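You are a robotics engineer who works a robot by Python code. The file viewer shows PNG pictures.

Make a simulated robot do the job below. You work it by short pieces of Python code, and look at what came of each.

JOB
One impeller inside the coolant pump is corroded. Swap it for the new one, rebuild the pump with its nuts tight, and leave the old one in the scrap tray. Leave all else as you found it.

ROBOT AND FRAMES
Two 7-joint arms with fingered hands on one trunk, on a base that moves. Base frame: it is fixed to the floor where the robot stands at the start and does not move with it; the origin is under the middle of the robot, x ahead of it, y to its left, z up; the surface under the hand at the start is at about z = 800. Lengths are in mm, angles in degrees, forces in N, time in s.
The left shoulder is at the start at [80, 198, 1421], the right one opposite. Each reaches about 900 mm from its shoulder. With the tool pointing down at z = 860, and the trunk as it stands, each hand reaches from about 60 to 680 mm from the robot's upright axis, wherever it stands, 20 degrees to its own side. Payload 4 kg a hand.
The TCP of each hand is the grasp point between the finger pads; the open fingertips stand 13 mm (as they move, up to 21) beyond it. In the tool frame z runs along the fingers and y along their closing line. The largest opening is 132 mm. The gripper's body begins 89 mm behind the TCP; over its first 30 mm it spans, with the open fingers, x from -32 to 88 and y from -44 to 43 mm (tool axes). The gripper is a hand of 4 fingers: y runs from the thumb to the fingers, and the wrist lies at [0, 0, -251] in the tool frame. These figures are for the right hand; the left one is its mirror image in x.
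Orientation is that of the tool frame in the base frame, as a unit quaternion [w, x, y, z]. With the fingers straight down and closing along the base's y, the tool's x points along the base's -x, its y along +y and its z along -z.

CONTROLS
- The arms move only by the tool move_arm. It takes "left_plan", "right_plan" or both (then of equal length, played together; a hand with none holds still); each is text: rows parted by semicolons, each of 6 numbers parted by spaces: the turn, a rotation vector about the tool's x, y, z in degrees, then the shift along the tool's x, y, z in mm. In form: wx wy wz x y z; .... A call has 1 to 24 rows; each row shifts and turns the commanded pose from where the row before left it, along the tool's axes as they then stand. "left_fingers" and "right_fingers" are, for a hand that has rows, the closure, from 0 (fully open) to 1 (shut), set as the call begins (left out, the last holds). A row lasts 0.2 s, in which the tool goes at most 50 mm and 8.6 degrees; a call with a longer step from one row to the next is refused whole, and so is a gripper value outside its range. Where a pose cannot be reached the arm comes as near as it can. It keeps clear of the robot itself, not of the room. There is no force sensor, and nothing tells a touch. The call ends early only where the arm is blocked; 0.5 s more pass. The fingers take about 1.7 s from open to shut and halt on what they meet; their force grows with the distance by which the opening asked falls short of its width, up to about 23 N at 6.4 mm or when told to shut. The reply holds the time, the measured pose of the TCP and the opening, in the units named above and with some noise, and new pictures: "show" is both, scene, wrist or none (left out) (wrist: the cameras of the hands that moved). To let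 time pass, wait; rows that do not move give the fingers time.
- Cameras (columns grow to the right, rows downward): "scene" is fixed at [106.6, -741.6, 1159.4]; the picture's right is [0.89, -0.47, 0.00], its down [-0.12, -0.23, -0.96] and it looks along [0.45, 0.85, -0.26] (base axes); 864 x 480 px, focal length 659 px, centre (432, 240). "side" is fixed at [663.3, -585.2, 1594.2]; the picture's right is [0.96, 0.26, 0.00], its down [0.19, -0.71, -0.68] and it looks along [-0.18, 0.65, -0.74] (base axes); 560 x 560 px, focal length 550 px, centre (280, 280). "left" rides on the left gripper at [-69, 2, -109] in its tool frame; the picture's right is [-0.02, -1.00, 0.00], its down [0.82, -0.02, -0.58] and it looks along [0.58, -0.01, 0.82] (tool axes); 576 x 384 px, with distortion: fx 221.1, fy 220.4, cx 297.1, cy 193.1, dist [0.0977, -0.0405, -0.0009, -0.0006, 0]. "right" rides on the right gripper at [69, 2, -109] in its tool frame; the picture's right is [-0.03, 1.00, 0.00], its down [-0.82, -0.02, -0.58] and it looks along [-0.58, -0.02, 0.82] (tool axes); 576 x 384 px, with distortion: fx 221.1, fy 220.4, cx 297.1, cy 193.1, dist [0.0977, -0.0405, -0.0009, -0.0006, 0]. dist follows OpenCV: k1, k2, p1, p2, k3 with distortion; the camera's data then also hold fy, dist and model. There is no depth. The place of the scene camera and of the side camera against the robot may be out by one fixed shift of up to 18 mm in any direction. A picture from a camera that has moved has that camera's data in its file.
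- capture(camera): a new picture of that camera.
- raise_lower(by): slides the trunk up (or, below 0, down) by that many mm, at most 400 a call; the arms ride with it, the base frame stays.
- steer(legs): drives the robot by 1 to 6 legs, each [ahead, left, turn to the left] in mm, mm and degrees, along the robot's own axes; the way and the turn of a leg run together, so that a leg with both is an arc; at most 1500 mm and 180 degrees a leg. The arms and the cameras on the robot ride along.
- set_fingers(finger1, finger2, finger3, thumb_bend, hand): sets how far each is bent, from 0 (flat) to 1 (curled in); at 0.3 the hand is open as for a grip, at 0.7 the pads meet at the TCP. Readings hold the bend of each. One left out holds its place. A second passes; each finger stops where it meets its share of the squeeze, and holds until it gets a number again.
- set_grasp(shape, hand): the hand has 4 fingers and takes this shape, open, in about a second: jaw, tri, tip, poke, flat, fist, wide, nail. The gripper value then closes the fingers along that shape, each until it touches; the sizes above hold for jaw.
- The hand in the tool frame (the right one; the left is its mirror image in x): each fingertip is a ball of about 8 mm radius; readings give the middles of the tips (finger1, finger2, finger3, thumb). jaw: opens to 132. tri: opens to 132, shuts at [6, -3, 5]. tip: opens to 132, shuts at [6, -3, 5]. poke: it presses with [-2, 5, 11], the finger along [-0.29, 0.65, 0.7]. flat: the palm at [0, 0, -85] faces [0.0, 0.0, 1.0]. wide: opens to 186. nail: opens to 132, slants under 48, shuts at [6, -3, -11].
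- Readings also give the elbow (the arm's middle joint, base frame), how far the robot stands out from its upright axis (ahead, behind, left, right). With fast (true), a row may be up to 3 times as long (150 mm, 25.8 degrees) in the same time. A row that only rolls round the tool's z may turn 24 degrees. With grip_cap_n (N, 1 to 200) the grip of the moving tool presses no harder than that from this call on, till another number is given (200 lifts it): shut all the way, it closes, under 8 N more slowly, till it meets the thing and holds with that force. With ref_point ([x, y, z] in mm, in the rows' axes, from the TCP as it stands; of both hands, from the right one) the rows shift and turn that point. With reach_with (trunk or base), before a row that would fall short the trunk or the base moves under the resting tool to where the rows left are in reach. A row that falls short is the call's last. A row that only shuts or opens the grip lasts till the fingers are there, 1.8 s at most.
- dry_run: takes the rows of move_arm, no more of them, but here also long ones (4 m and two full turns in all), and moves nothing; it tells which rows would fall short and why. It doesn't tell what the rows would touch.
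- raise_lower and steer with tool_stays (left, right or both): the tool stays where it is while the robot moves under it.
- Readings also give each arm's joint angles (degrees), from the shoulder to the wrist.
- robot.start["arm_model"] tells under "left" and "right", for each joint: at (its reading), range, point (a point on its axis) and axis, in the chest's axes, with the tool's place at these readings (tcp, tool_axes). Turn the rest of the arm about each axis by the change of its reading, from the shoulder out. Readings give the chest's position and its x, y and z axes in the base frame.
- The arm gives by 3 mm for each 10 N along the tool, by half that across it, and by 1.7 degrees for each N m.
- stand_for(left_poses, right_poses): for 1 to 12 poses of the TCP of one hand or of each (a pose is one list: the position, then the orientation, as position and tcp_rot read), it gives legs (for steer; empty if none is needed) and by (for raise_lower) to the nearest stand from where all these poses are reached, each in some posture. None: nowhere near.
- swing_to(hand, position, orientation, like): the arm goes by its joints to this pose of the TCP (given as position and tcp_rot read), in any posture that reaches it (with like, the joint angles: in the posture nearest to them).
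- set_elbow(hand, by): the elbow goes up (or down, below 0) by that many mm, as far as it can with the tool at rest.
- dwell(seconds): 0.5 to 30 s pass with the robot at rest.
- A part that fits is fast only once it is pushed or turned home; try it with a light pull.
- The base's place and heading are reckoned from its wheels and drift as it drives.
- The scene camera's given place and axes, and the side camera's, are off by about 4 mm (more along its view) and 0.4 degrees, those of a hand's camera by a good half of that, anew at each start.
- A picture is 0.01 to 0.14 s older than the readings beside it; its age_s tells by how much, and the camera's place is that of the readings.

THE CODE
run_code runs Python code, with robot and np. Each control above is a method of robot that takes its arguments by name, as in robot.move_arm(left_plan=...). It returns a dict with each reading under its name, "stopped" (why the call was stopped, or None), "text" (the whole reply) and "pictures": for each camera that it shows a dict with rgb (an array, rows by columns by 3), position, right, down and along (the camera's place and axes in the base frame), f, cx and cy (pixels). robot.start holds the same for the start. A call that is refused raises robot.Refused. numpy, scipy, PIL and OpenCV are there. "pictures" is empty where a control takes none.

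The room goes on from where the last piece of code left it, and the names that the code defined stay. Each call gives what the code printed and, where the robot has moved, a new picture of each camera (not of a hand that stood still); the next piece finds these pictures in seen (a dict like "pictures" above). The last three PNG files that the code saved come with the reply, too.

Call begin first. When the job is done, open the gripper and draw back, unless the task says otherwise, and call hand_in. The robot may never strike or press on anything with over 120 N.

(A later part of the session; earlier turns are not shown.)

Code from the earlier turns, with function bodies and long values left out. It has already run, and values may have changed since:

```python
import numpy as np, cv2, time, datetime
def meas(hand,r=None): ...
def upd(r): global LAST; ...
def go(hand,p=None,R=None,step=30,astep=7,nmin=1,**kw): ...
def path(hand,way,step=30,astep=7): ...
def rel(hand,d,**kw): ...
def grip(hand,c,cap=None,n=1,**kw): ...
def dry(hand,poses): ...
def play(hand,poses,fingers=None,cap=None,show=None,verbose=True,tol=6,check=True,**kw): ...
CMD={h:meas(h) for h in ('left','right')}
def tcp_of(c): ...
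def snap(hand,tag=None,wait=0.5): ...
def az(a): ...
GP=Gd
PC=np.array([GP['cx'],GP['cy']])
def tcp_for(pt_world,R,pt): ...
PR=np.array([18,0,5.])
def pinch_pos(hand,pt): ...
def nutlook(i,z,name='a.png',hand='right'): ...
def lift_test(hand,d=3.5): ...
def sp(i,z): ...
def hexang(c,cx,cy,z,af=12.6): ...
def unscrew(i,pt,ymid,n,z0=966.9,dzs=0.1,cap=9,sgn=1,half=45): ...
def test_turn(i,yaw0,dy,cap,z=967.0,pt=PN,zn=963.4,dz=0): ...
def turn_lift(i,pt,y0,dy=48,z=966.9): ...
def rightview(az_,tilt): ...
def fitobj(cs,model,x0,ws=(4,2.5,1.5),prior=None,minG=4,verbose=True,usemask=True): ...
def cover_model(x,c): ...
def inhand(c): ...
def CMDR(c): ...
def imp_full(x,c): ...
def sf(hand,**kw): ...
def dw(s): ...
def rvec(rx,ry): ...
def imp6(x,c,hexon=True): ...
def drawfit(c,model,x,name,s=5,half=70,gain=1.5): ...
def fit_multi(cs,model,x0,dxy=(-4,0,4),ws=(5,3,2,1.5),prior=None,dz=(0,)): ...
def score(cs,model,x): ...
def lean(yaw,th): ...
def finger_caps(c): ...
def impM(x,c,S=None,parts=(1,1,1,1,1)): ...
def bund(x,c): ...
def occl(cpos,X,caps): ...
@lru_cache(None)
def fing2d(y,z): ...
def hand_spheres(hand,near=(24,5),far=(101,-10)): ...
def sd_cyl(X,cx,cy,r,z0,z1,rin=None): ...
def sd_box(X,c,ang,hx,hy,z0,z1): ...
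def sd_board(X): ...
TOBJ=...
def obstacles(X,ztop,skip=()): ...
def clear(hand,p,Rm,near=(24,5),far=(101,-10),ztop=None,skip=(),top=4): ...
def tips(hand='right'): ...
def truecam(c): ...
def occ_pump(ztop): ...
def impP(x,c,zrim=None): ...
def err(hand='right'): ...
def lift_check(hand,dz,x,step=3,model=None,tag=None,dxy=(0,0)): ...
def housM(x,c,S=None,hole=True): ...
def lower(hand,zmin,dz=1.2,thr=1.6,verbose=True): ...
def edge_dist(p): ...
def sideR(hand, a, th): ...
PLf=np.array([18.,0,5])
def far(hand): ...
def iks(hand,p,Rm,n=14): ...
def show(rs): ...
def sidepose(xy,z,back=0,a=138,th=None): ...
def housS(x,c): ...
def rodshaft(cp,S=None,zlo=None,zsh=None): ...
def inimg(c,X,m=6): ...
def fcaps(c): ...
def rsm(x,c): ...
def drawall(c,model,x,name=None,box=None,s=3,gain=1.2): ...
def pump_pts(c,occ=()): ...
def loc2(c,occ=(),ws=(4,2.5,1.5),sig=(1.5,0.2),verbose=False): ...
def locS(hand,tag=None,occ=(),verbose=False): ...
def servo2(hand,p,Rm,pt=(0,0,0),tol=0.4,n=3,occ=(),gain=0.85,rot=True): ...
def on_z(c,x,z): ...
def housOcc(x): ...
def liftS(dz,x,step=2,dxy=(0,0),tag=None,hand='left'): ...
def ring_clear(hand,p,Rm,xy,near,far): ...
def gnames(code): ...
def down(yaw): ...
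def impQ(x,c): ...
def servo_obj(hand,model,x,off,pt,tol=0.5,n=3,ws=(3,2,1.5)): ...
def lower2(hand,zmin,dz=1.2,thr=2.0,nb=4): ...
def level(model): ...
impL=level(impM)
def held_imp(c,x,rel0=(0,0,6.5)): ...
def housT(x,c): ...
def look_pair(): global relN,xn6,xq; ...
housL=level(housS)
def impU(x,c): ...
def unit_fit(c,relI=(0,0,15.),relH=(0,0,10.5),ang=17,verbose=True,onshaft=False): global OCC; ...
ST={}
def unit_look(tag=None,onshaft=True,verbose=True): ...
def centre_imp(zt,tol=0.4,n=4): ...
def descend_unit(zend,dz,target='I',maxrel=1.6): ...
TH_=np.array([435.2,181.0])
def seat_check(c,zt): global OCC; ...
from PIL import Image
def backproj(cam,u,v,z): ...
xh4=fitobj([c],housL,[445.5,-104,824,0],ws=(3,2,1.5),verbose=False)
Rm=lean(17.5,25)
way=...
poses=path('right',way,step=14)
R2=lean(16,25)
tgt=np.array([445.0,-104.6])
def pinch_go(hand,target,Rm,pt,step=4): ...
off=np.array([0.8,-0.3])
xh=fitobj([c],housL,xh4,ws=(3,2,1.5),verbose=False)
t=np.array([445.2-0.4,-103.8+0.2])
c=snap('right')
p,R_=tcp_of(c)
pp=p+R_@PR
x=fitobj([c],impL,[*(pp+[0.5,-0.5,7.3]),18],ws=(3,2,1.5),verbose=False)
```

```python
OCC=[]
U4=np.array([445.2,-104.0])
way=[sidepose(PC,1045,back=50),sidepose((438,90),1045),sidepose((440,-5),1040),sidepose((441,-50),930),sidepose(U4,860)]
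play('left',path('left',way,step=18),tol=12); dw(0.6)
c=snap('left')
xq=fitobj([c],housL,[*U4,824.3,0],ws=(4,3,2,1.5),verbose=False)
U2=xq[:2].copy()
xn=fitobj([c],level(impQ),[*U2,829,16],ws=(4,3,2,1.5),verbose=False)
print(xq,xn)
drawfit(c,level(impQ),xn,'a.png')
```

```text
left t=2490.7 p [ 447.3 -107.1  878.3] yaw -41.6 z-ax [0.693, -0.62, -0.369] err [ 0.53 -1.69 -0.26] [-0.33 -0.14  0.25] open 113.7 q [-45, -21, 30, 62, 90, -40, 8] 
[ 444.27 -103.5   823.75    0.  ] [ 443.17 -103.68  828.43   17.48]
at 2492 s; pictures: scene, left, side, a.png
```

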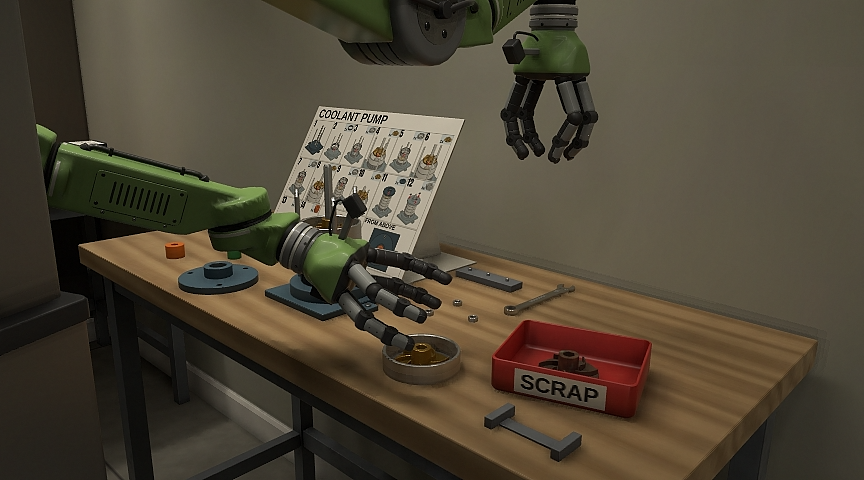

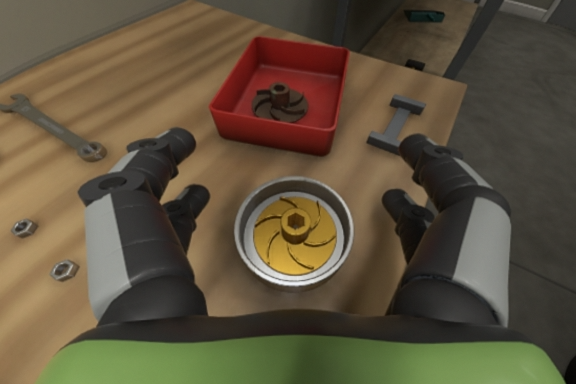

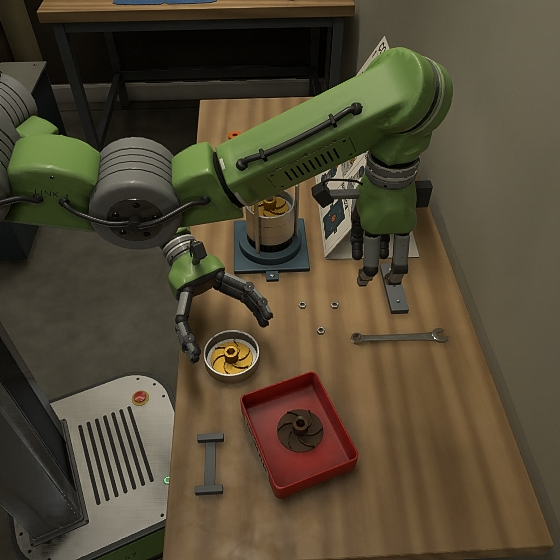

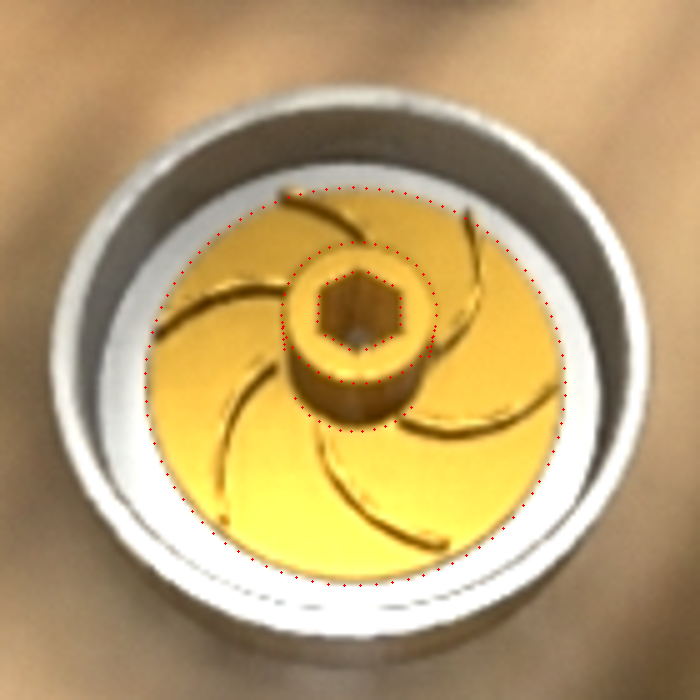

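```python
go('left',*sidepose(xq[:2],835),step=8); dw(0.5)
xq,c=servo_obj('left',housL,xq,[0,0,2],PLf,n=1)
rel('left',[0,0,-11],step=4,verbose=False)
xq,c=servo_obj('left',housL,xq,[0,0,-11.5],PLf,n=3,tol=0.5)
grip('left',0.62,cap=20,n=10)
dw(0.5)
tips('left')
rel('left',[0,0,30],step=5,verbose=False)
dw(0.5)
c=snap('left')
xi_,xh_,pp=unit_fit(c)
ST.update(relI=xi_[:3]-pp,relH=xh_[:3]-pp)
tips('left')
```

```text
left t=2493.0 p [ 445.5 -104.6  854.9] yaw -41.7 z-ax [0.692, -0.62, -0.371] err [-0.34  0.31  1.34] [-0.24 -0.1   0.2 ] open 113.7 q [-44, -17, 25, 59, 96, -40, 0] 
  obj [ 444.5 -102.5  825.5    0. ] e [ 0.6   0.76 -8.79]
  obj [ 445.4 -104.2  825.1    0. ] e [ 0.24 -0.26 -0.32]
  obj [ 445.  -105.7  821.4    0. ] e [ 1.42 -3.52 -5.3 ]
  obj [ 445.4 -105.9  822.     0. ] e [-0.68  0.77 -0.57]
  obj [ 445.3 -106.3  820.4    0. ] e [0.02 0.48 0.19]
left t=2503.3 p [ 447.  -107.9  827.3] yaw -41.8 z-ax [0.692, -0.62, -0.37] err [-0.29 -0.88 -0.69] [-0.27 -0.16  0.16] open 63.1 q [-45, -11, 18, 55, 102, -39, -8] 
[[-18.3, 33.0, 5.1], [18.0, 52.0, 5.8], [18.4, -49.9, 6.3], [-18.0, -33.4, 5.4]] [0.55, 0.43, 0.44, 0.55]
pinch [ 445.9 -106.   838.1] | I [ 444.6 -104.5  854.7   18.9   -0.8   -0.5] rel [-1.2  1.5 16.6] | H [ 444.2 -105.8  852.6    1.9   -1.1] rel [-1.7  0.2 14.5]
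[[-18.3, 33.0, 5.1], [18.0, 52.0, 5.8], [18.4, -49.9, 6.3], [-18.0, -33.4, 5.4]] [0.55, 0.43, 0.44, 0.55]
at 2508 s; pictures: scene, left, side
```

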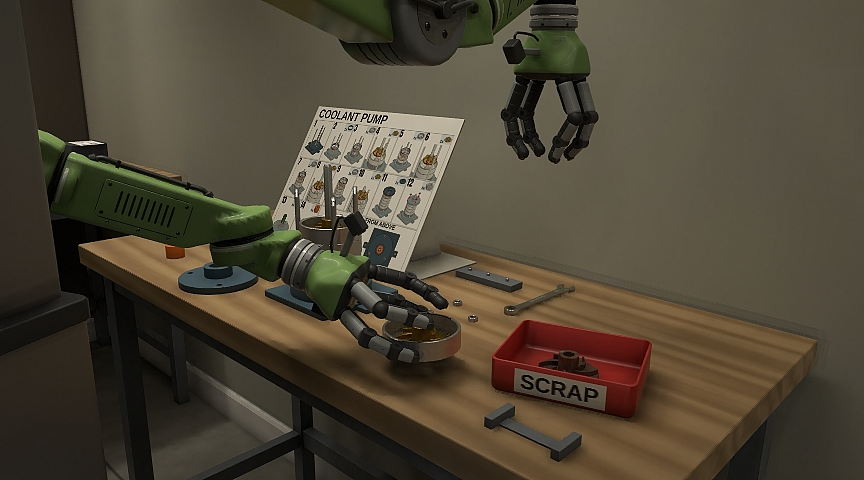

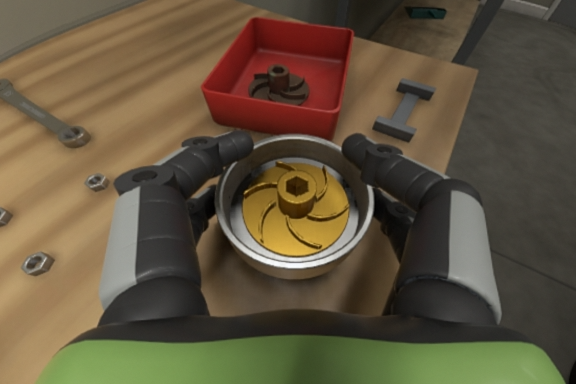

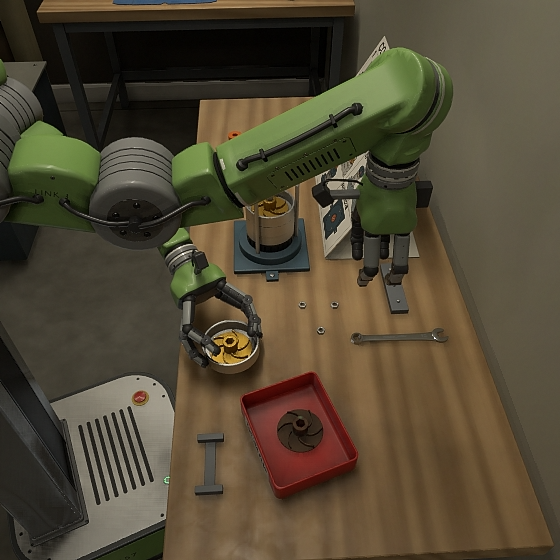

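```python
for k in range(2):
    c=snap('left')
    xi_,xh_,pp=unit_fit(c,relI=(-1,1,18.5),relH=(-1,0,14))
drawfit(c,housS,xh_,'a.png',s=5,half=90)
drawfit(c,impU,xi_,'b.png',s=5,half=90)
```

```text
pinch [ 445.9 -106.1  838. ] | I [ 444.6 -104.6  854.6   18.9   -0.8   -0.5] rel [-1.2  1.5 16.6] | H [ 444.1 -105.9  852.6    1.9   -1.2] rel [-1.8  0.2 14.6]
pinch [ 445.9 -106.   838. ] | I [ 444.6 -104.5  854.6   18.8   -0.8   -0.5] rel [-1.2  1.5 16.6] | H [ 444.1 -105.8  852.7    1.9   -1. ] rel [-1.7  0.2 14.6]
at 2513 s; pictures: scene, side, a.png, b.png
```

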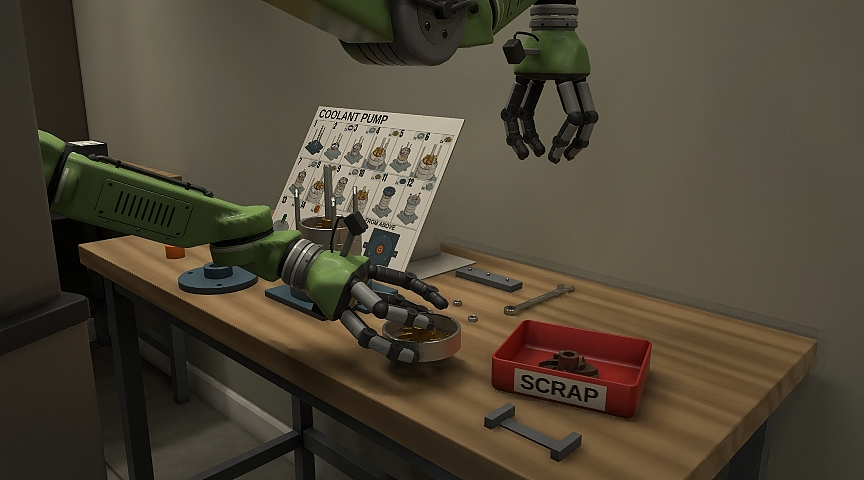

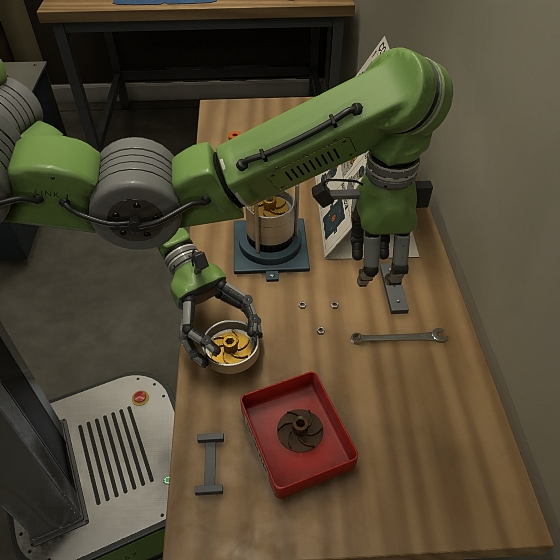

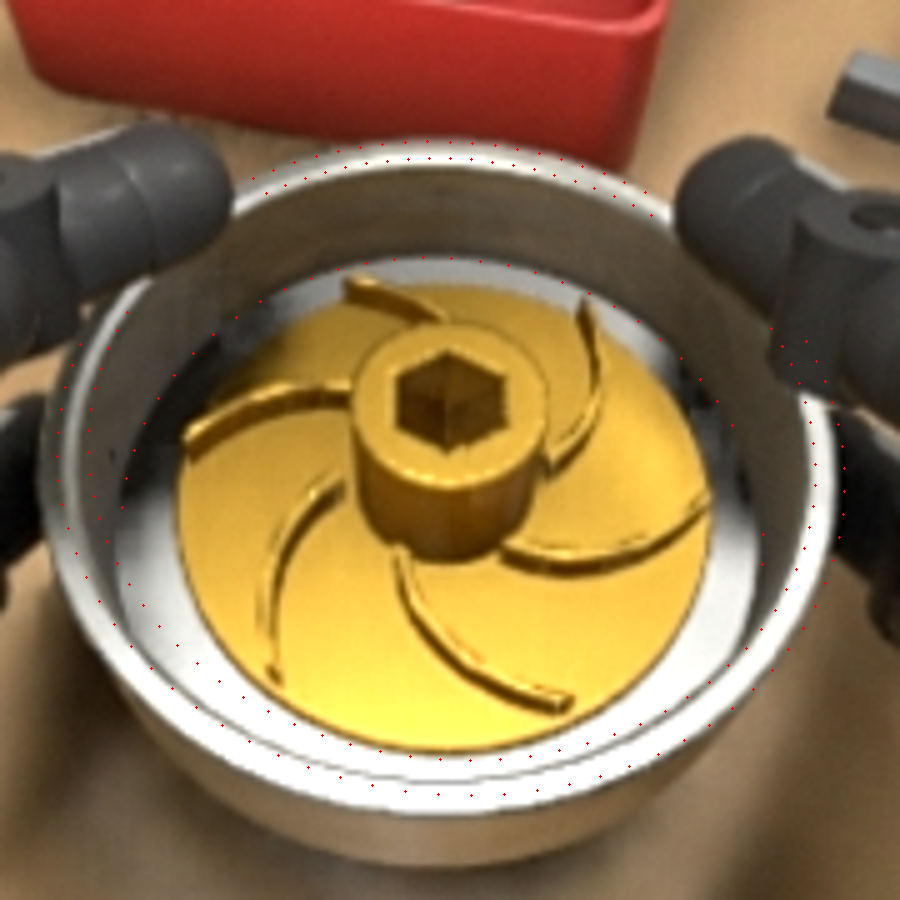

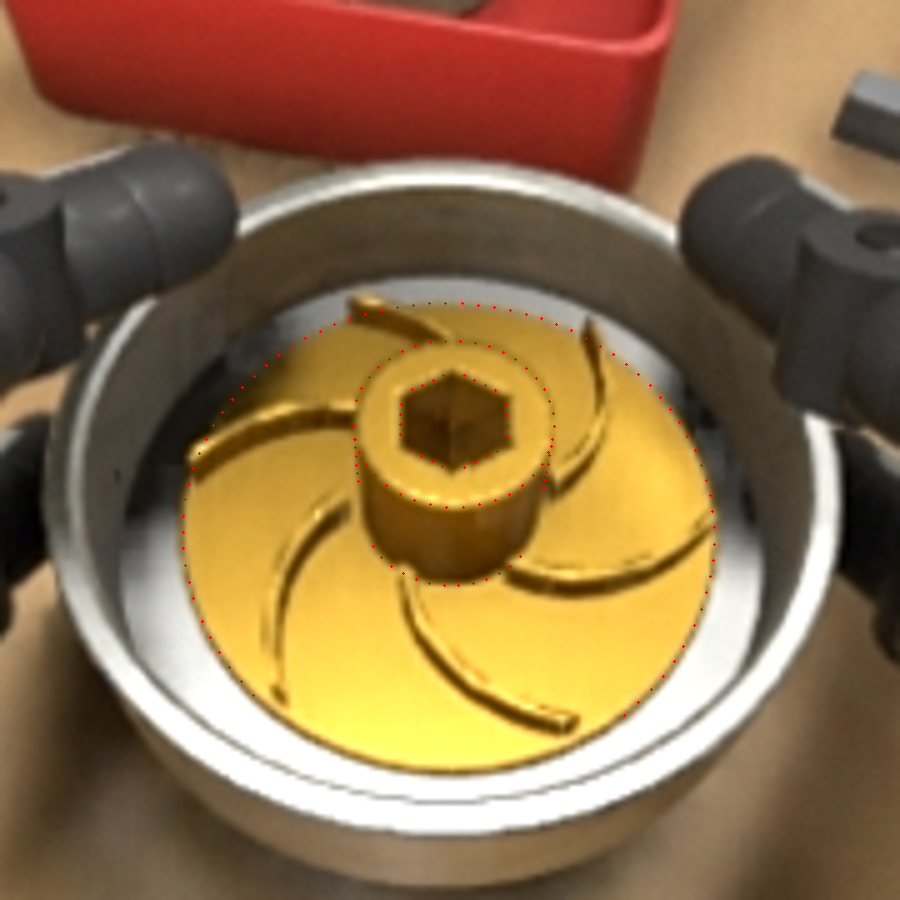

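```python
ST.update(relI=np.array([-1.2,1.5,17.3]),relH=np.array([-0.6,1.5,13.5]))
play('left',path('left',[sidepose((441,-50),930),sidepose((440,-5),1040),sidepose((438,90),1045),sidepose(PC,1042)],step=14),tol=12)
dw(0.6)
centre_imp(1050,n=1)
centre_imp(1038)
c=ST['c']
drawfit(c,housS,ST['xh'],'a.png',s=5,half=90)
drawfit(c,impU,ST['xi'],'b.png',s=5,half=90)
```

```text
left t=2522.7 p [ 435.6  181.5 1058.7] yaw -41.8 z-ax [0.69, -0.623, -0.369] err [-1.22  1.8  -1.86] [-0.45 -0.09  0.04] open 63.1 q [5, -21, 55, 64, 104, -110, 44] 
pinch [ 434.2  182.  1038.8] | I [ 432.   183.9 1056.7   18.8   -0.2   -1.2] rel [-2.1  1.9 17.9] | H [ 432.9  184.4 1052.8   -0.9   -1.2] rel [-1.2  2.3 13.9]
pinch [ 437.7  178.7 1031.8] | I [ 435.6  180.6 1049.7   18.9   -0.1   -1.1] rel [-2.1  1.9 17.9] | H [ 436.5  181.  1045.7   -0.8   -1.2] rel [-1.2  2.3 14. ]
pinch [ 437.7  178.7 1031.8] | I [ 435.6  180.6 1049.7   18.9   -0.1   -1.1] rel [-2.1  1.9 17.9] | H [ 436.5  181.1 1045.8   -0.8   -1.2] rel [-1.2  2.3 14. ]
pinch [ 437.6  179.3 1021.1] | I [ 435.4  181.2 1039.    18.6   -0.3   -1.2] rel [-2.1  1.9 17.9] | H [ 436.4  181.6 1034.9   -1.    -1.3] rel [-1.2  2.3 13.8]
pinch [ 436.5  179.5 1020.3] | I [ 434.4  181.4 1038.2   18.6   -0.3   -1.2] rel [-2.1  1.9 17.9] | H [ 435.3  181.8 1034.    -1.    -1.4] rel [-1.2  2.3 13.7]
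pinch [ 437.8  179.  1019.4] | I [ 435.6  180.9 1037.3   18.7   -0.3   -1.2] rel [-2.2  1.9 17.9] | H [ 436.6  181.3 1033.1   -1.    -1.3] rel [-1.2  2.3 13.7]
pinch [ 436.7  179.6 1020.4] | I [ 434.6  181.5 1038.3   18.5   -0.3   -1.2] rel [-2.1  1.9 17.9] | H [ 435.6  181.8 1034.    -1.    -1.5] rel [-1.2  2.3 13.6]
at 2541 s; pictures: scene, left, side, a.png, b.png
```

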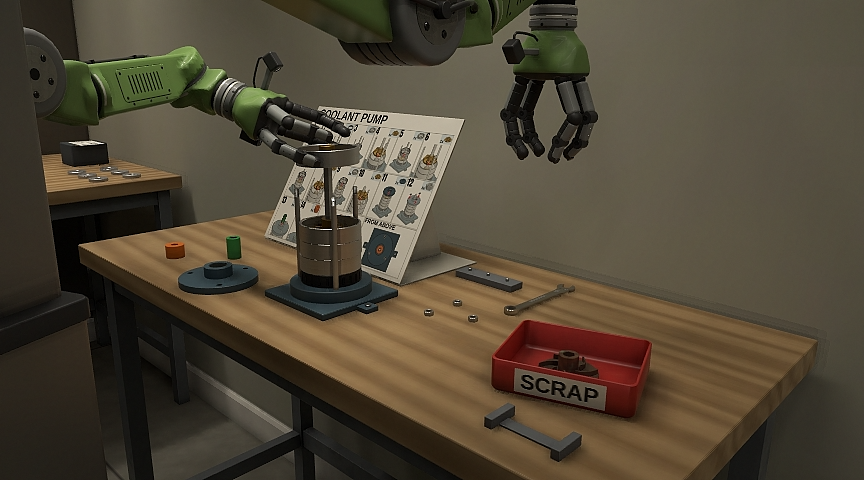

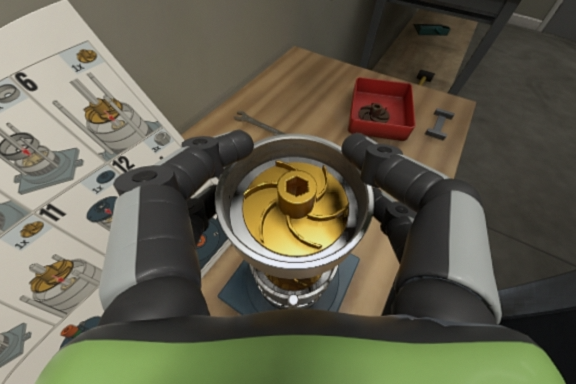

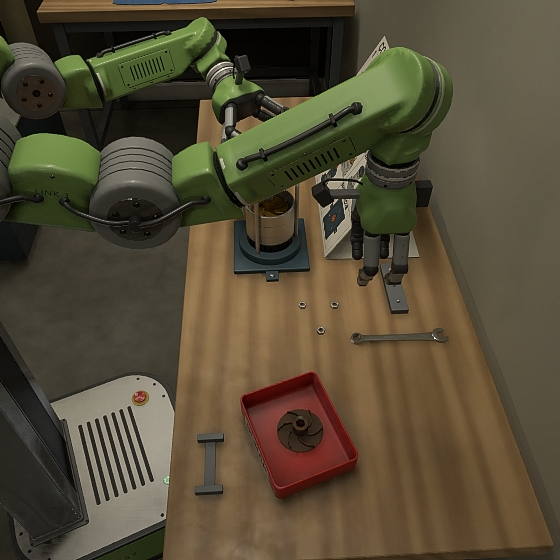

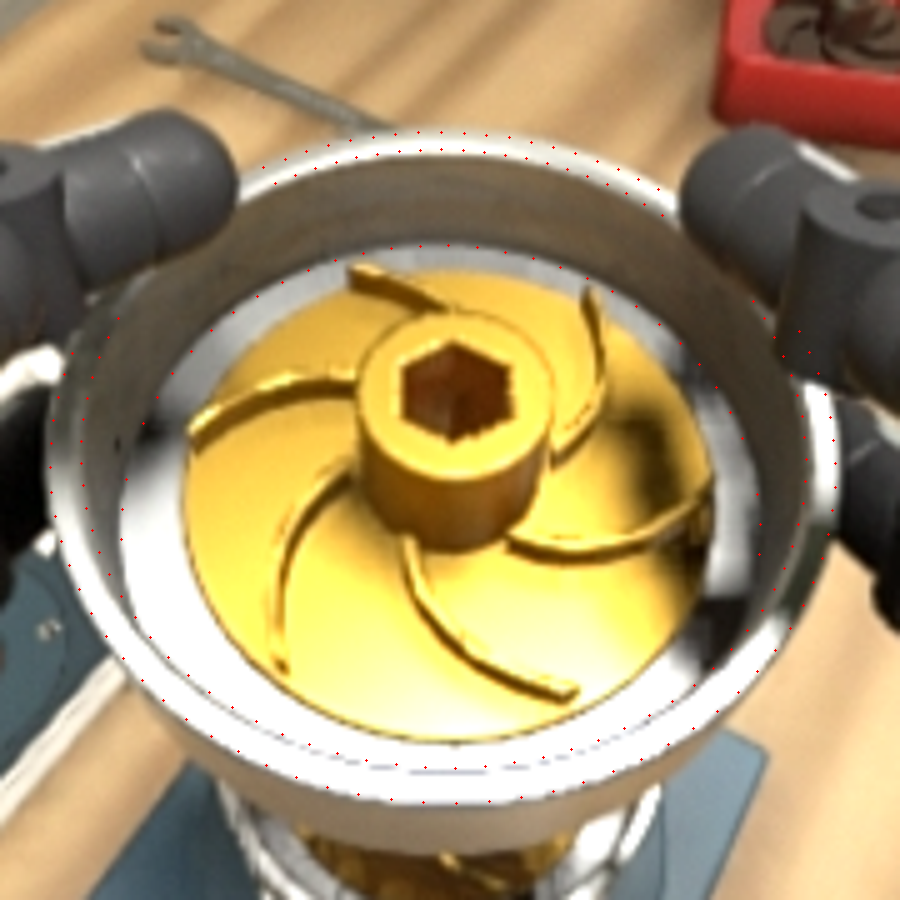

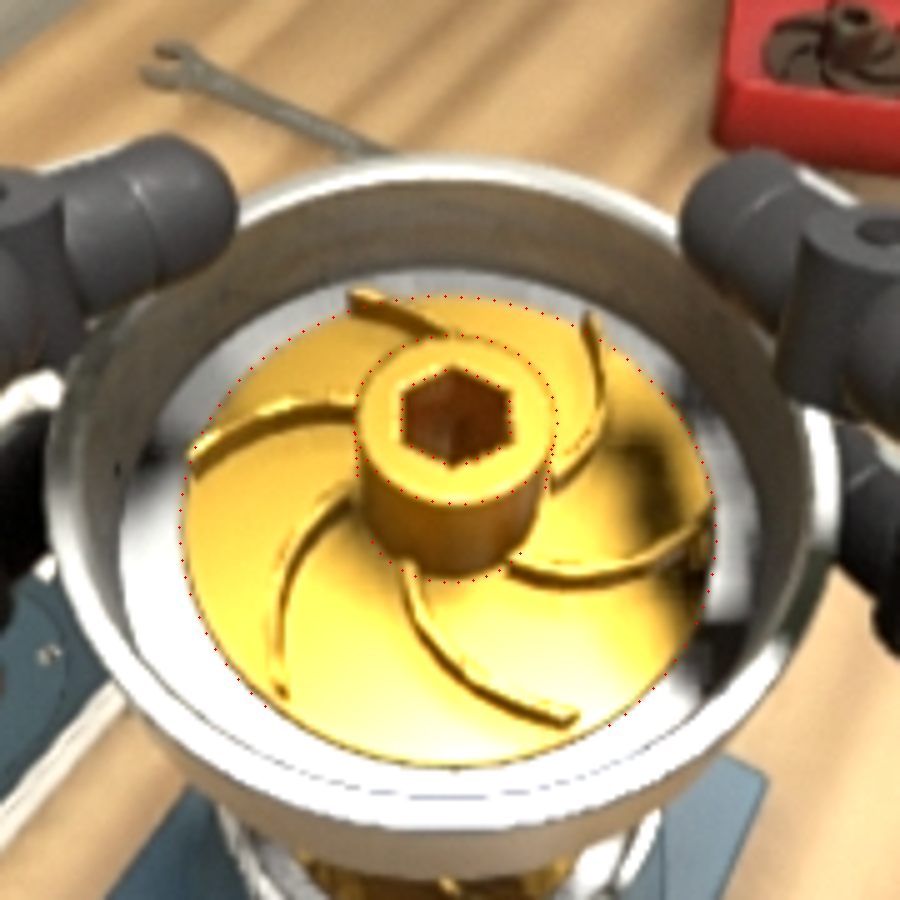

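```python
from scipy.spatial.transform import Rotation as Rot_
def rot_about(hand,pt,rv,d=(0,0,0),step=4):
    p,R_=CMD[hand]; pc=p+R_@pt; Rn=Rot_.from_rotvec(np.radians(rv)).as_matrix()@R_
    go(hand,pc+np.array(d)-Rn@pt,Rn,step=step,verbose=False)
rot_about('left',PLf,np.array([0.67,0.74,0])*1.2)
centre_imp(1037.8,n=3)
ok=descend_unit(1003,3); print(ok)
Image.fromarray(ST['c']['rgb']).resize((1152,768)).save('a.png')
```

```text
pinch [ 436.1  179.5 1020.5] | I [ 434.1  181.1 1038.4   18.7    0.6   -0.6] rel [-1.9  1.6 17.9] | H [ 435.   181.6 1034.5   -0.1   -0.6] rel [-1.1  2.1 14. ]
pinch [ 437.4  179.1 1020. ] | I [ 435.5  180.7 1037.9   18.5    0.6   -0.5] rel [-1.9  1.6 17.9] | H [ 436.3  181.2 1033.9   -0.1   -0.6] rel [-1.1  2.1 13.9]
pinch [ 436.5  179.6 1020.3] | I [ 434.6  181.2 1038.2   18.6    0.6   -0.6] rel [-1.9  1.6 17.9] | H [ 435.4  181.7 1034.2   -0.1   -0.6] rel [-1.1  2.1 13.9]
pinch [ 436.6  179.9 1017.1] | I [ 434.7  181.6 1035.    18.8    0.5   -0.5] rel [-1.9  1.6 17.8] | H [ 435.7  181.8 1029.6   -0.8   -1.2] rel [-0.9  1.9 12.5]
pinch [ 436.7  179.9 1014.3] | I [ 434.8  181.6 1032.2   18.8    0.5   -0.6] rel [-1.9  1.6 17.9] | H [ 435.7  182.  1027.7   -0.3   -0.9] rel [-1.   2.1 13.4]
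pinch [ 437.4  179.3 1011.7] | I [ 435.   181.  1029.6   19.5    0.7   -0.6] rel [-2.4  1.7 17.9] | H [ 436.5  181.3 1024.6   -0.3   -1.1] rel [-0.9  2.  13. ]
pinch [ 436.6  179.6 1008.7] | I [ 434.4  181.3 1026.5   18.5    0.5   -0.6] rel [-2.1  1.7 17.8] | H [ 435.6  181.6 1022.1   -0.3   -1.1] rel [-1.   2.  13.4]
pinch [ 437.5  180.  1005.3] | I [ 434.4  181.5 1023.2   21.     0.6   -0.9] rel [-3.1  1.5 17.9] | H [ 436.6  181.9 1018.    -0.5   -1.6] rel [-0.9  1.9 12.7]
pinch [ 437.5  180.  1002.8] | I [ 434.6  181.5 1020.7   18.2    0.6   -0.8] rel [-3.   1.5 17.9] | H [ 436.6  182.  1015.4   -0.6   -1.6] rel [-0.9  1.9 12.6]
True
at 2569 s; pictures: scene, left, side, a.png
```

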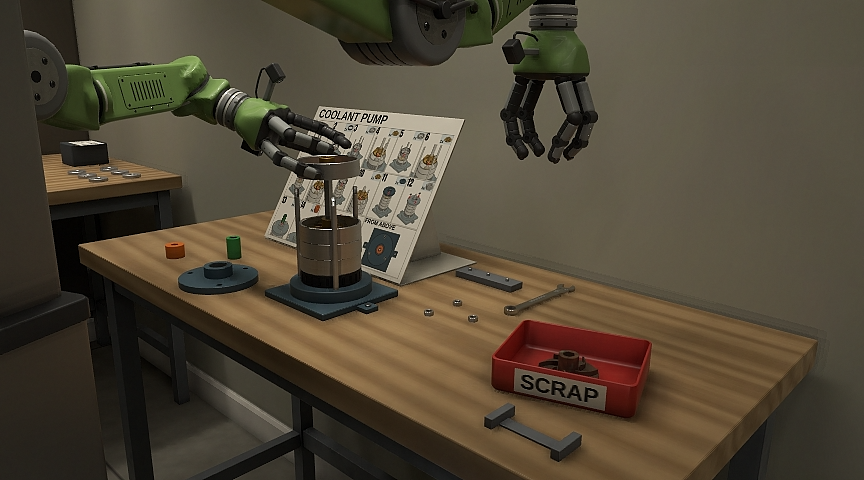

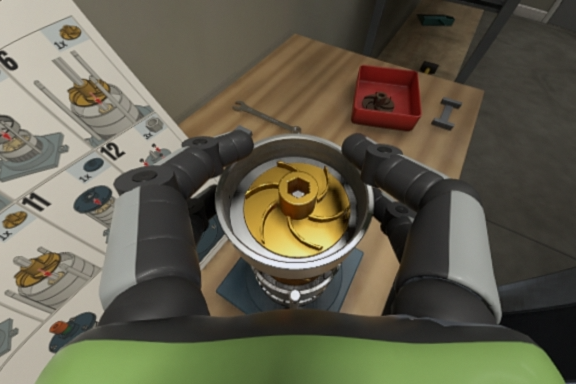

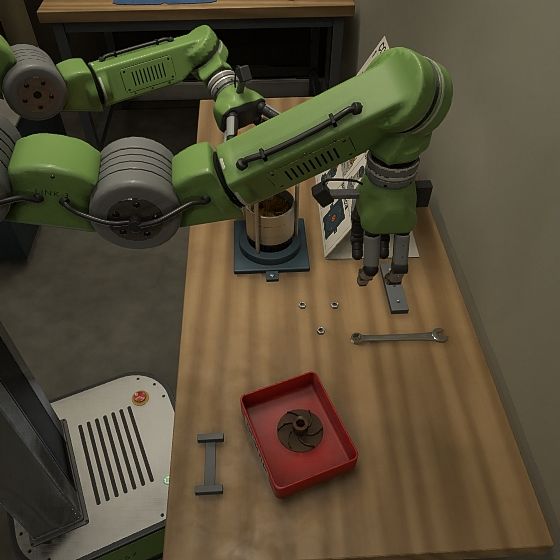

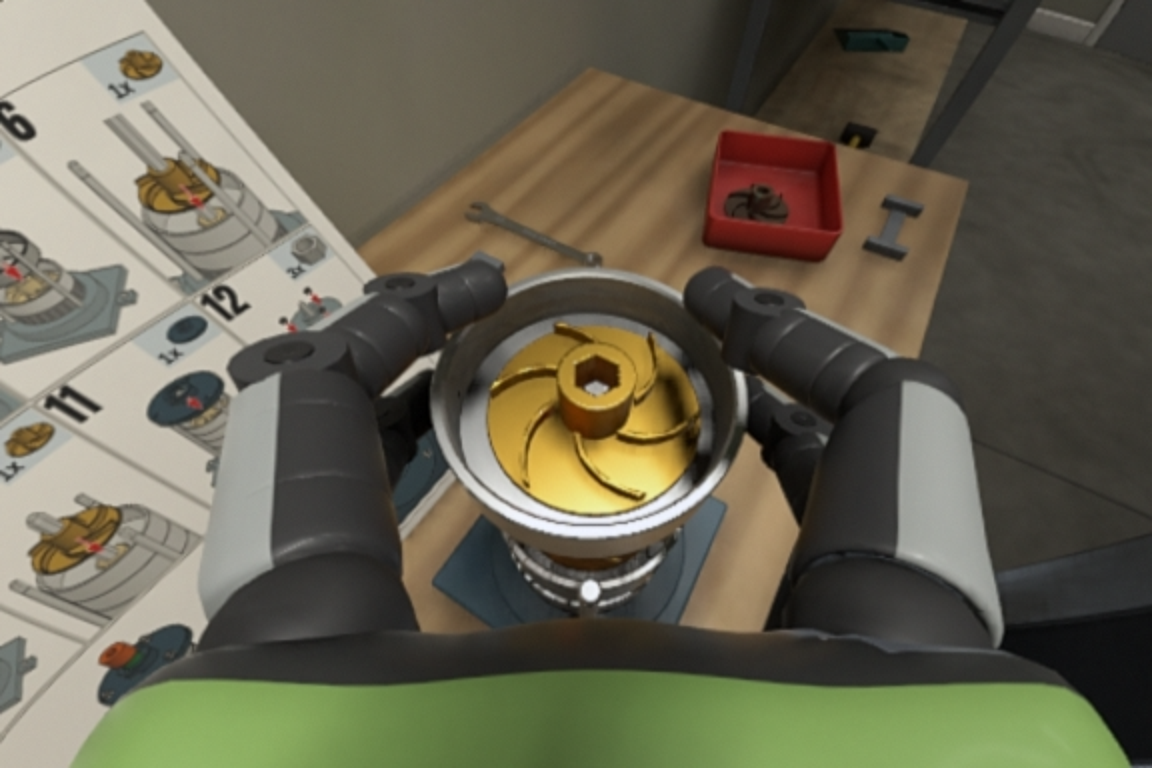

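```python
ST['relH'][2]=13.6
ok=descend_unit(985,7,target='H',maxrel=2.0); print(ok)
if ok:
    for k in range(3):
        e=TH_-ST['xh'][:2]
        if np.abs(e).max()<0.6: break
        rel('left',[*(e*0.7),0],step=3,verbose=False); unit_look()
    ok=descend_unit(970,3,target='H',maxrel=2.0); print(ok)
if ok:
    ok=descend_unit(939,11,target='H',maxrel=2.2); print(ok)
if ok:
    for k in range(6):
        lag=meas('left')[0][2]-CMD['left'][0][2]
        if ST['pp'][2]<931.0 or (lag>0.5 and ST['pp'][2]<933): break
        e=np.clip((TH_-ST['xh'][:2])*0.6,-0.8,0.8)
        rel('left',[e[0],e[1],-2],step=3,verbose=False); unit_look()
        print('   lag',meas('left')[0][2]-CMD['left'][0][2])
Image.fromarray(ST['c']['rgb']).resize((1152,768)).save('a.png')
```

```text
pinch [437.2 179.  995.8] | I [ 434.7  181.2 1013.8   18.1    0.4   -0.7] rel [-2.5  2.2 17.9] | H [ 436.3  181.  1008.7   -0.7   -1.5] rel [-1.   2.  12.9]
pinch [437.2 179.  989.7] | I [ 434.6  181.3 1007.7    4.7    0.4   -0.8] rel [-2.7  2.3 18. ] | H [ 436.2  181.  1002.5   -0.7   -1.6] rel [-1.   2.  12.9]
pinch [436.3 179.3 984.5] | I [ 434.5  181.4 1002.5   12.7    0.6   -0.9] rel [-1.9  2.1 17.9] | H [435.4 181.3 997.4  -0.8  -1.4] rel [-1.   2.  12.9]
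True
pinch [435.6 178.6 981.3] | I [434.5 181.2 999.4  16.6   0.5  -0.7] rel [-1.1  2.6 18.1] | H [434.6 180.6 994.2  -0.7  -1.3] rel [-1.   2.  12.9]
pinch [435.9 179.  978.4] | I [434.9 181.7 996.4  19.2   0.5  -0.7] rel [-1.   2.7 18.1] | H [434.9 181.  991.3  -0.7  -1.4] rel [-1.  2. 13.]
pinch [435.9 178.9 975.5] | I [434.8 181.6 993.7  40.2   0.5  -0.6] rel [-1.1  2.7 18.2] | H [434.9 180.9 988.3  -0.6  -1.5] rel [-1.   2.  12.8]
pinch [436.1 179.2 972.9] | I [434.8 181.5 990.8  16.8   0.2  -0.6] rel [-1.3  2.3 17.9] | H [435.  181.2 985.8  -0.7  -1.5] rel [-1.   2.  12.9]
pinch [436.2 179.  969.8] | I [434.8 181.4 987.7  26.1   0.2  -0.7] rel [-1.3  2.3 17.9] | H [435.1 181.1 982.5  -0.5  -1.6] rel [-1.   2.  12.7]
True
pinch [436.2 179.  958.1] | I [434.6 181.6 976.1  18.1   0.3  -0.5] rel [-1.6  2.6 18. ] | H [435.2 181.  971.4  -0.5  -1.1] rel [-1.   2.  13.3]
pinch [436.  178.7 947.6] | I [434.4 181.3 965.6  14.2   0.2  -0.9] rel [-1.5  2.6 18. ] | H [434.9 180.7 960.7  -0.8  -1.6] rel [-1.1  2.  13.1]
pinch [436.1 178.8 938.8] | I [434.6 181.3 956.8  23.5   0.3  -0.8] rel [-1.6  2.5 18. ] | H [435.  180.8 951.8  -0.8  -1.7] rel [-1.1  2.  13. ]
True
pinch [436.6 179.3 936.3] | I [434.8 181.7 954.3  11.1   0.1  -0.8] rel [-1.7  2.4 18. ] | H [435.4 181.4 949.3  -1.   -1.7] rel [-1.1  2.1 13. ]
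   lag -2.3789357306377497
pinch [436.5 179.2 934.5] | I [434.8 181.5 952.5   7.5   0.1  -0.8] rel [-1.7  2.3 17.9] | H [435.4 181.2 947.5  -0.9  -1.7] rel [-1.1  2.  13. ]
   lag -2.8789357306377497
pinch [436.4 179.2 933.2] | I [435.3 181.2 951.3  17.1   0.7   0.3] rel [-1.1  2.  18.1] | H [435.4 181.1 946.6  -0.1  -0.8] rel [-1.   1.9 13.4]
   lag -0.6789357306377042
pinch [436.1 179.1 931.2] | I [435.3 181.3 951.1  14.    0.7   0.4] rel [-0.8  2.2 20. ] | H [435.3 181.  944.5  -0.1  -0.6] rel [-0.8  1.9 13.3]
   lag -0.9789357306376587
pinch [436.1 179.3 930.9] | I [435.1 181.4 951.4  12.6   0.8   0.4] rel [-1.   2.1 20.5] | H [435.3 181.2 944.6  -0.   -0.4] rel [-0.8  1.9 13.8]
   lag 0.9210642693623186
at 2622 s; pictures: scene, left, side, a.png
```

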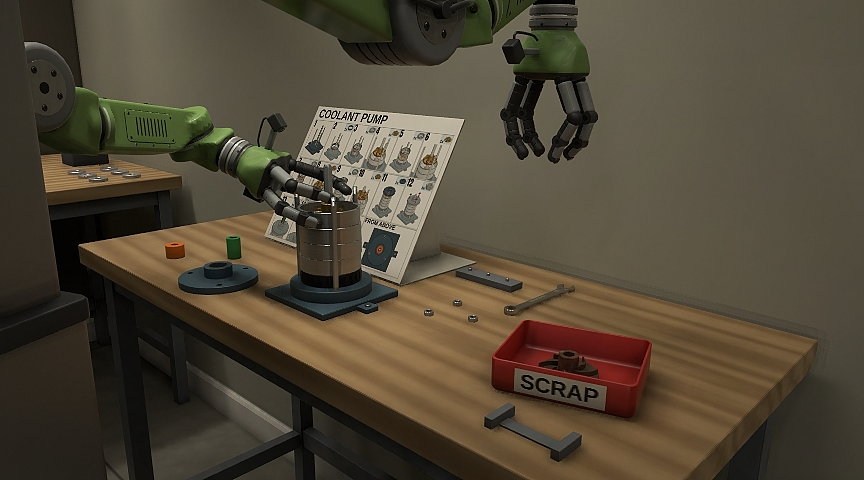

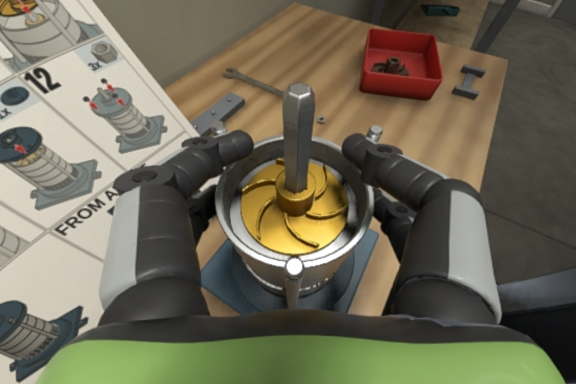

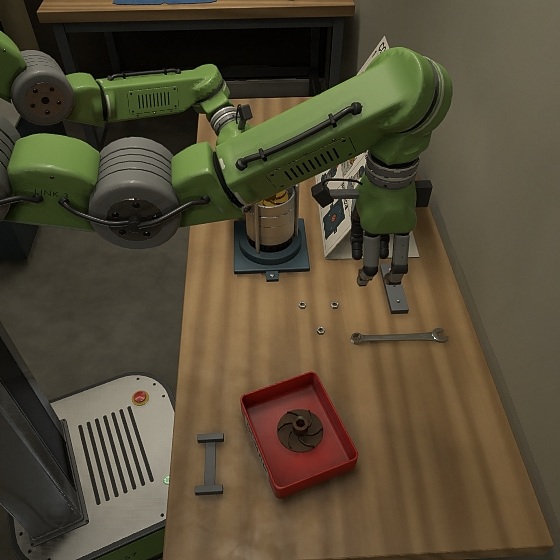

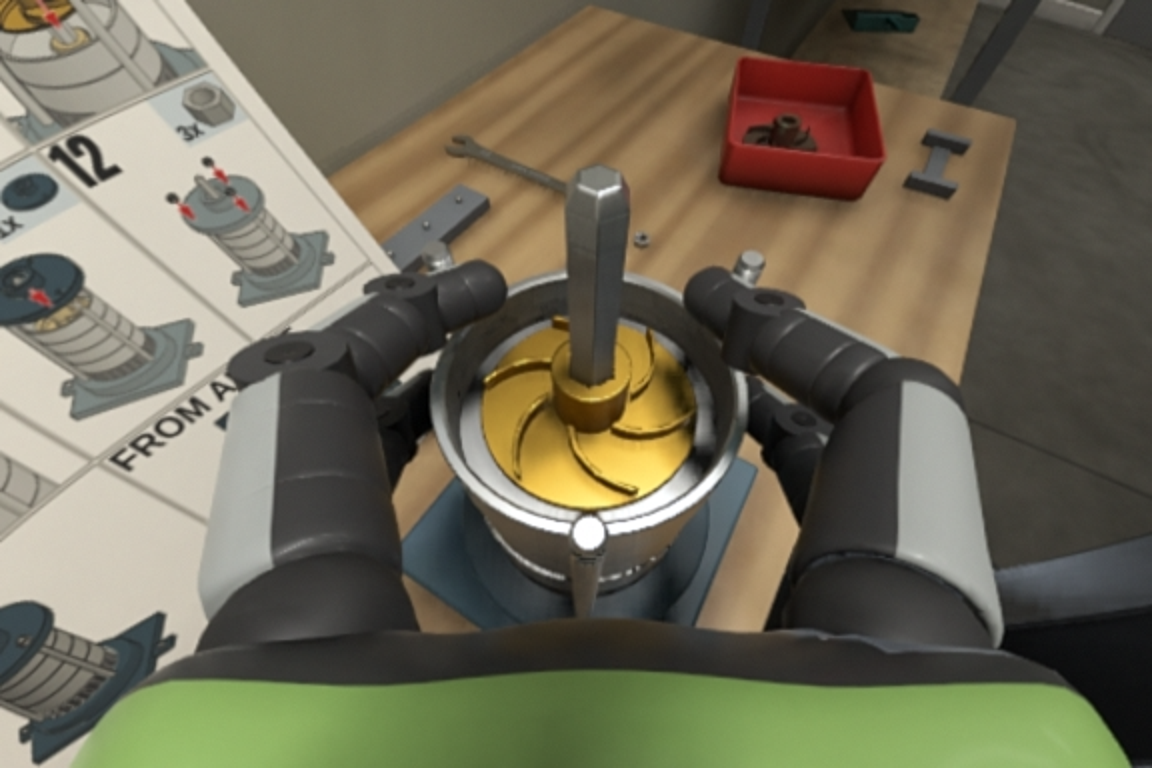

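```python
grip('left',0.14,n=8)
dw(0.5)
p,R_=CMD['left']
play('left',path('left',[(p+np.r_[az(138)[:2]*25,6],R_),(p+np.r_[az(138)[:2]*50,25],R_)],step=8),tol=10)
c=locS('left')
xh_,xi_=seat_check(c,945.3)
GP['ztop']=945.3; TOBJ.pop('h4',None)
Image.fromarray(c['rgb']).resize((1152,768)).save('a.png')
p,R_=CMD['left']
way=[(p+np.r_[az(138)[:2]*45,10],R_),((325,300,980),sideR('left',138,30)),((315,315,960),sideR('left',138,0))]
poses=path('left',way,step=20)
print(len(poses)); print(dry('left',poses[:24])['text'])
```

```text
left t=2627.1 p [437.3 178.9 948.6] yaw -41.9 z-ax [0.686, -0.616, -0.387] err [-0.95  1.31 -1.08] [-0.27 -0.3   0.08] open 111.4 q [4, -12, 41, 53, 99, -100, 24] 
left t=2629.6 p [399.9 211.  973.4] yaw -41.9 z-ax [0.687, -0.615, -0.388] err [-1.2  -0.04 -1.28] [-0.18 -0.34  0.14] open 111.4 q [12, -16, 46, 55, 103, -112, 30] 
H [434.85 181.41 946.96   0.42   1.51] I [435.91 180.62 949.4   17.22]
14
every row is in reach
left fingertips at the last pose, as now bent (base frame): [[371.0, 352.0, 954.0], [343.0, 375.0, 953.0], [257.0, 280.0, 954.0], [284.0, 255.0, 954.0]]
every row is in reach
left fingertips at the last pose, as now bent (base frame): [[371.0, 352.0, 954.0], [343.0, 375.0, 953.0], [257.0, 280.0, 954.0], [284.0, 255.0, 954.0]]
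at 2630 s; pictures: scene, left, side, a.png
```

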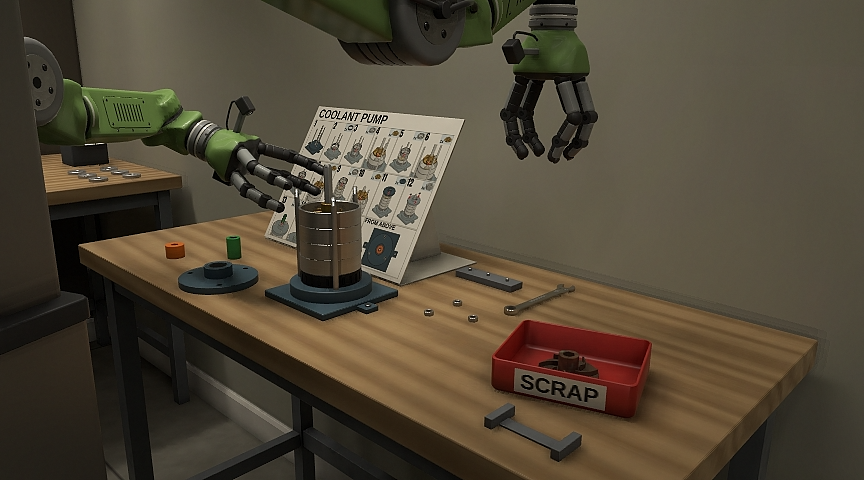

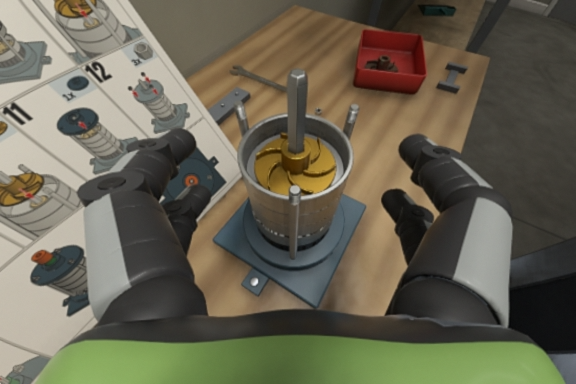

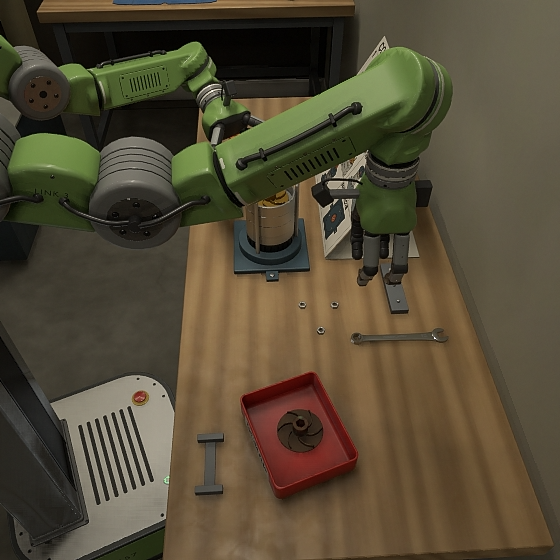

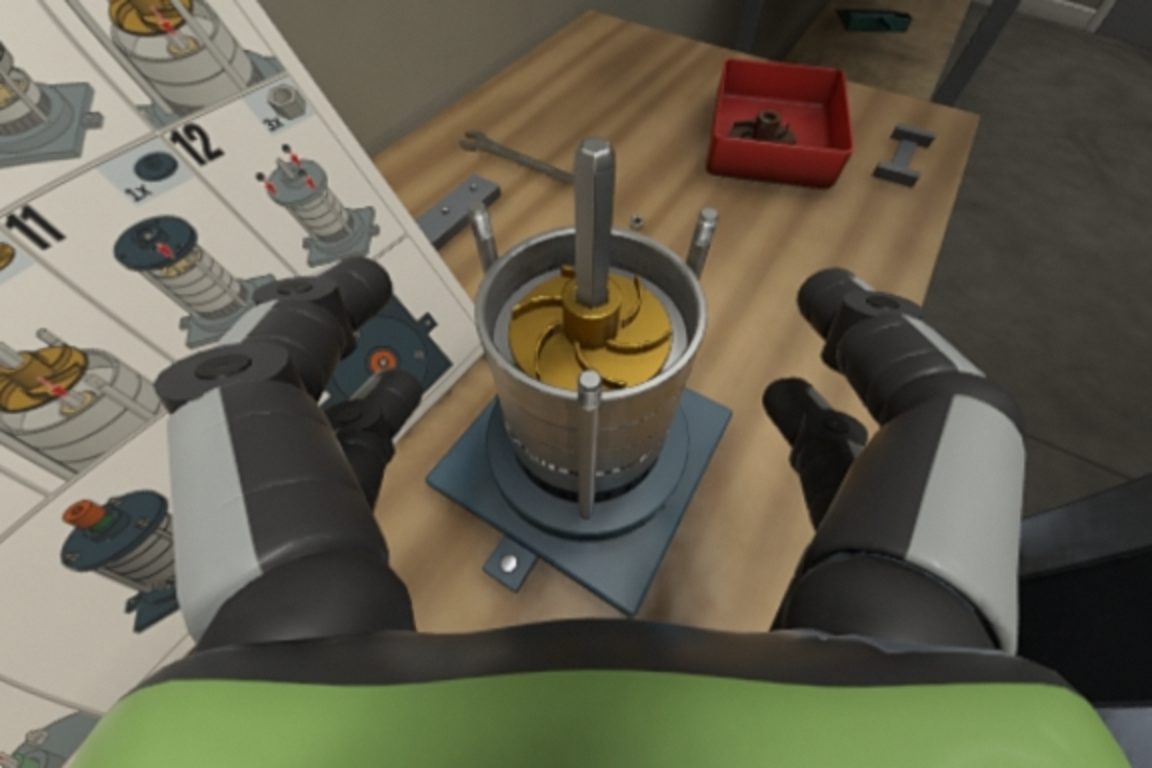

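```python
play('left',poses,tol=12)
way=[((312,318,955),270),((305,325,945),220),((292.2,333.6,930),168)]
poses=path('left',way,step=20)
print(len(poses)); print(dry('left',poses[:24])['text'])
play('left',poses,tol=12)
upd(robot.set_grasp(shape='wide',hand='left'))
grip('left',0.2,cap=200,n=4)
tips('left')
```

```text
left t=2633.3 p [314.3 315.  958.9] yaw -41.9 z-ax [0.003, -0.003, -1.0] err [-0.7  0.  -1.1] [-0.19 -0.17  0.06] open 111.4 q [-2, -16, 59, 63, 50, -134, 60] 
23
every row is in reach
left fingertips at the last pose, as now bent (base frame): [[260.0, 274.0, 924.0], [295.0, 268.0, 923.0], [322.0, 394.0, 924.0], [287.0, 402.0, 924.0]]
every row is in reach
left fingertips at the last pose, as now bent (base frame): [[260.0, 274.0, 924.0], [295.0, 268.0, 923.0], [322.0, 394.0, 924.0], [287.0, 402.0, 924.0]]
left t=2638.2 p [291.7 334.  928. ] yaw 168.1 z-ax [0.0, 0.002, -1.0] err [-0.5  0.4 -2. ] [ 0.11 -0.01  0.07] open 111.4 q [2, -6, 34, 80, 52, -138, -91] 
left t=2640.9 p [292.2 333.5 928.4] yaw 168.2 z-ax [0.0, 0.002, -1.0] err [ 0.  -0.1 -1.6] [ 0.11 -0.01  0.18] open 146.4 q [2, -6, 34, 80, 53, -138, -91] 
[[-17.8, 81.1, 1.1], [18.2, 81.4, 0.8], [18.3, -81.6, 0.4], [-17.6, -82.5, 1.4]] [0.23, 0.23, 0.23, 0.2]
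at 2641 s; pictures: scene, left, side
```

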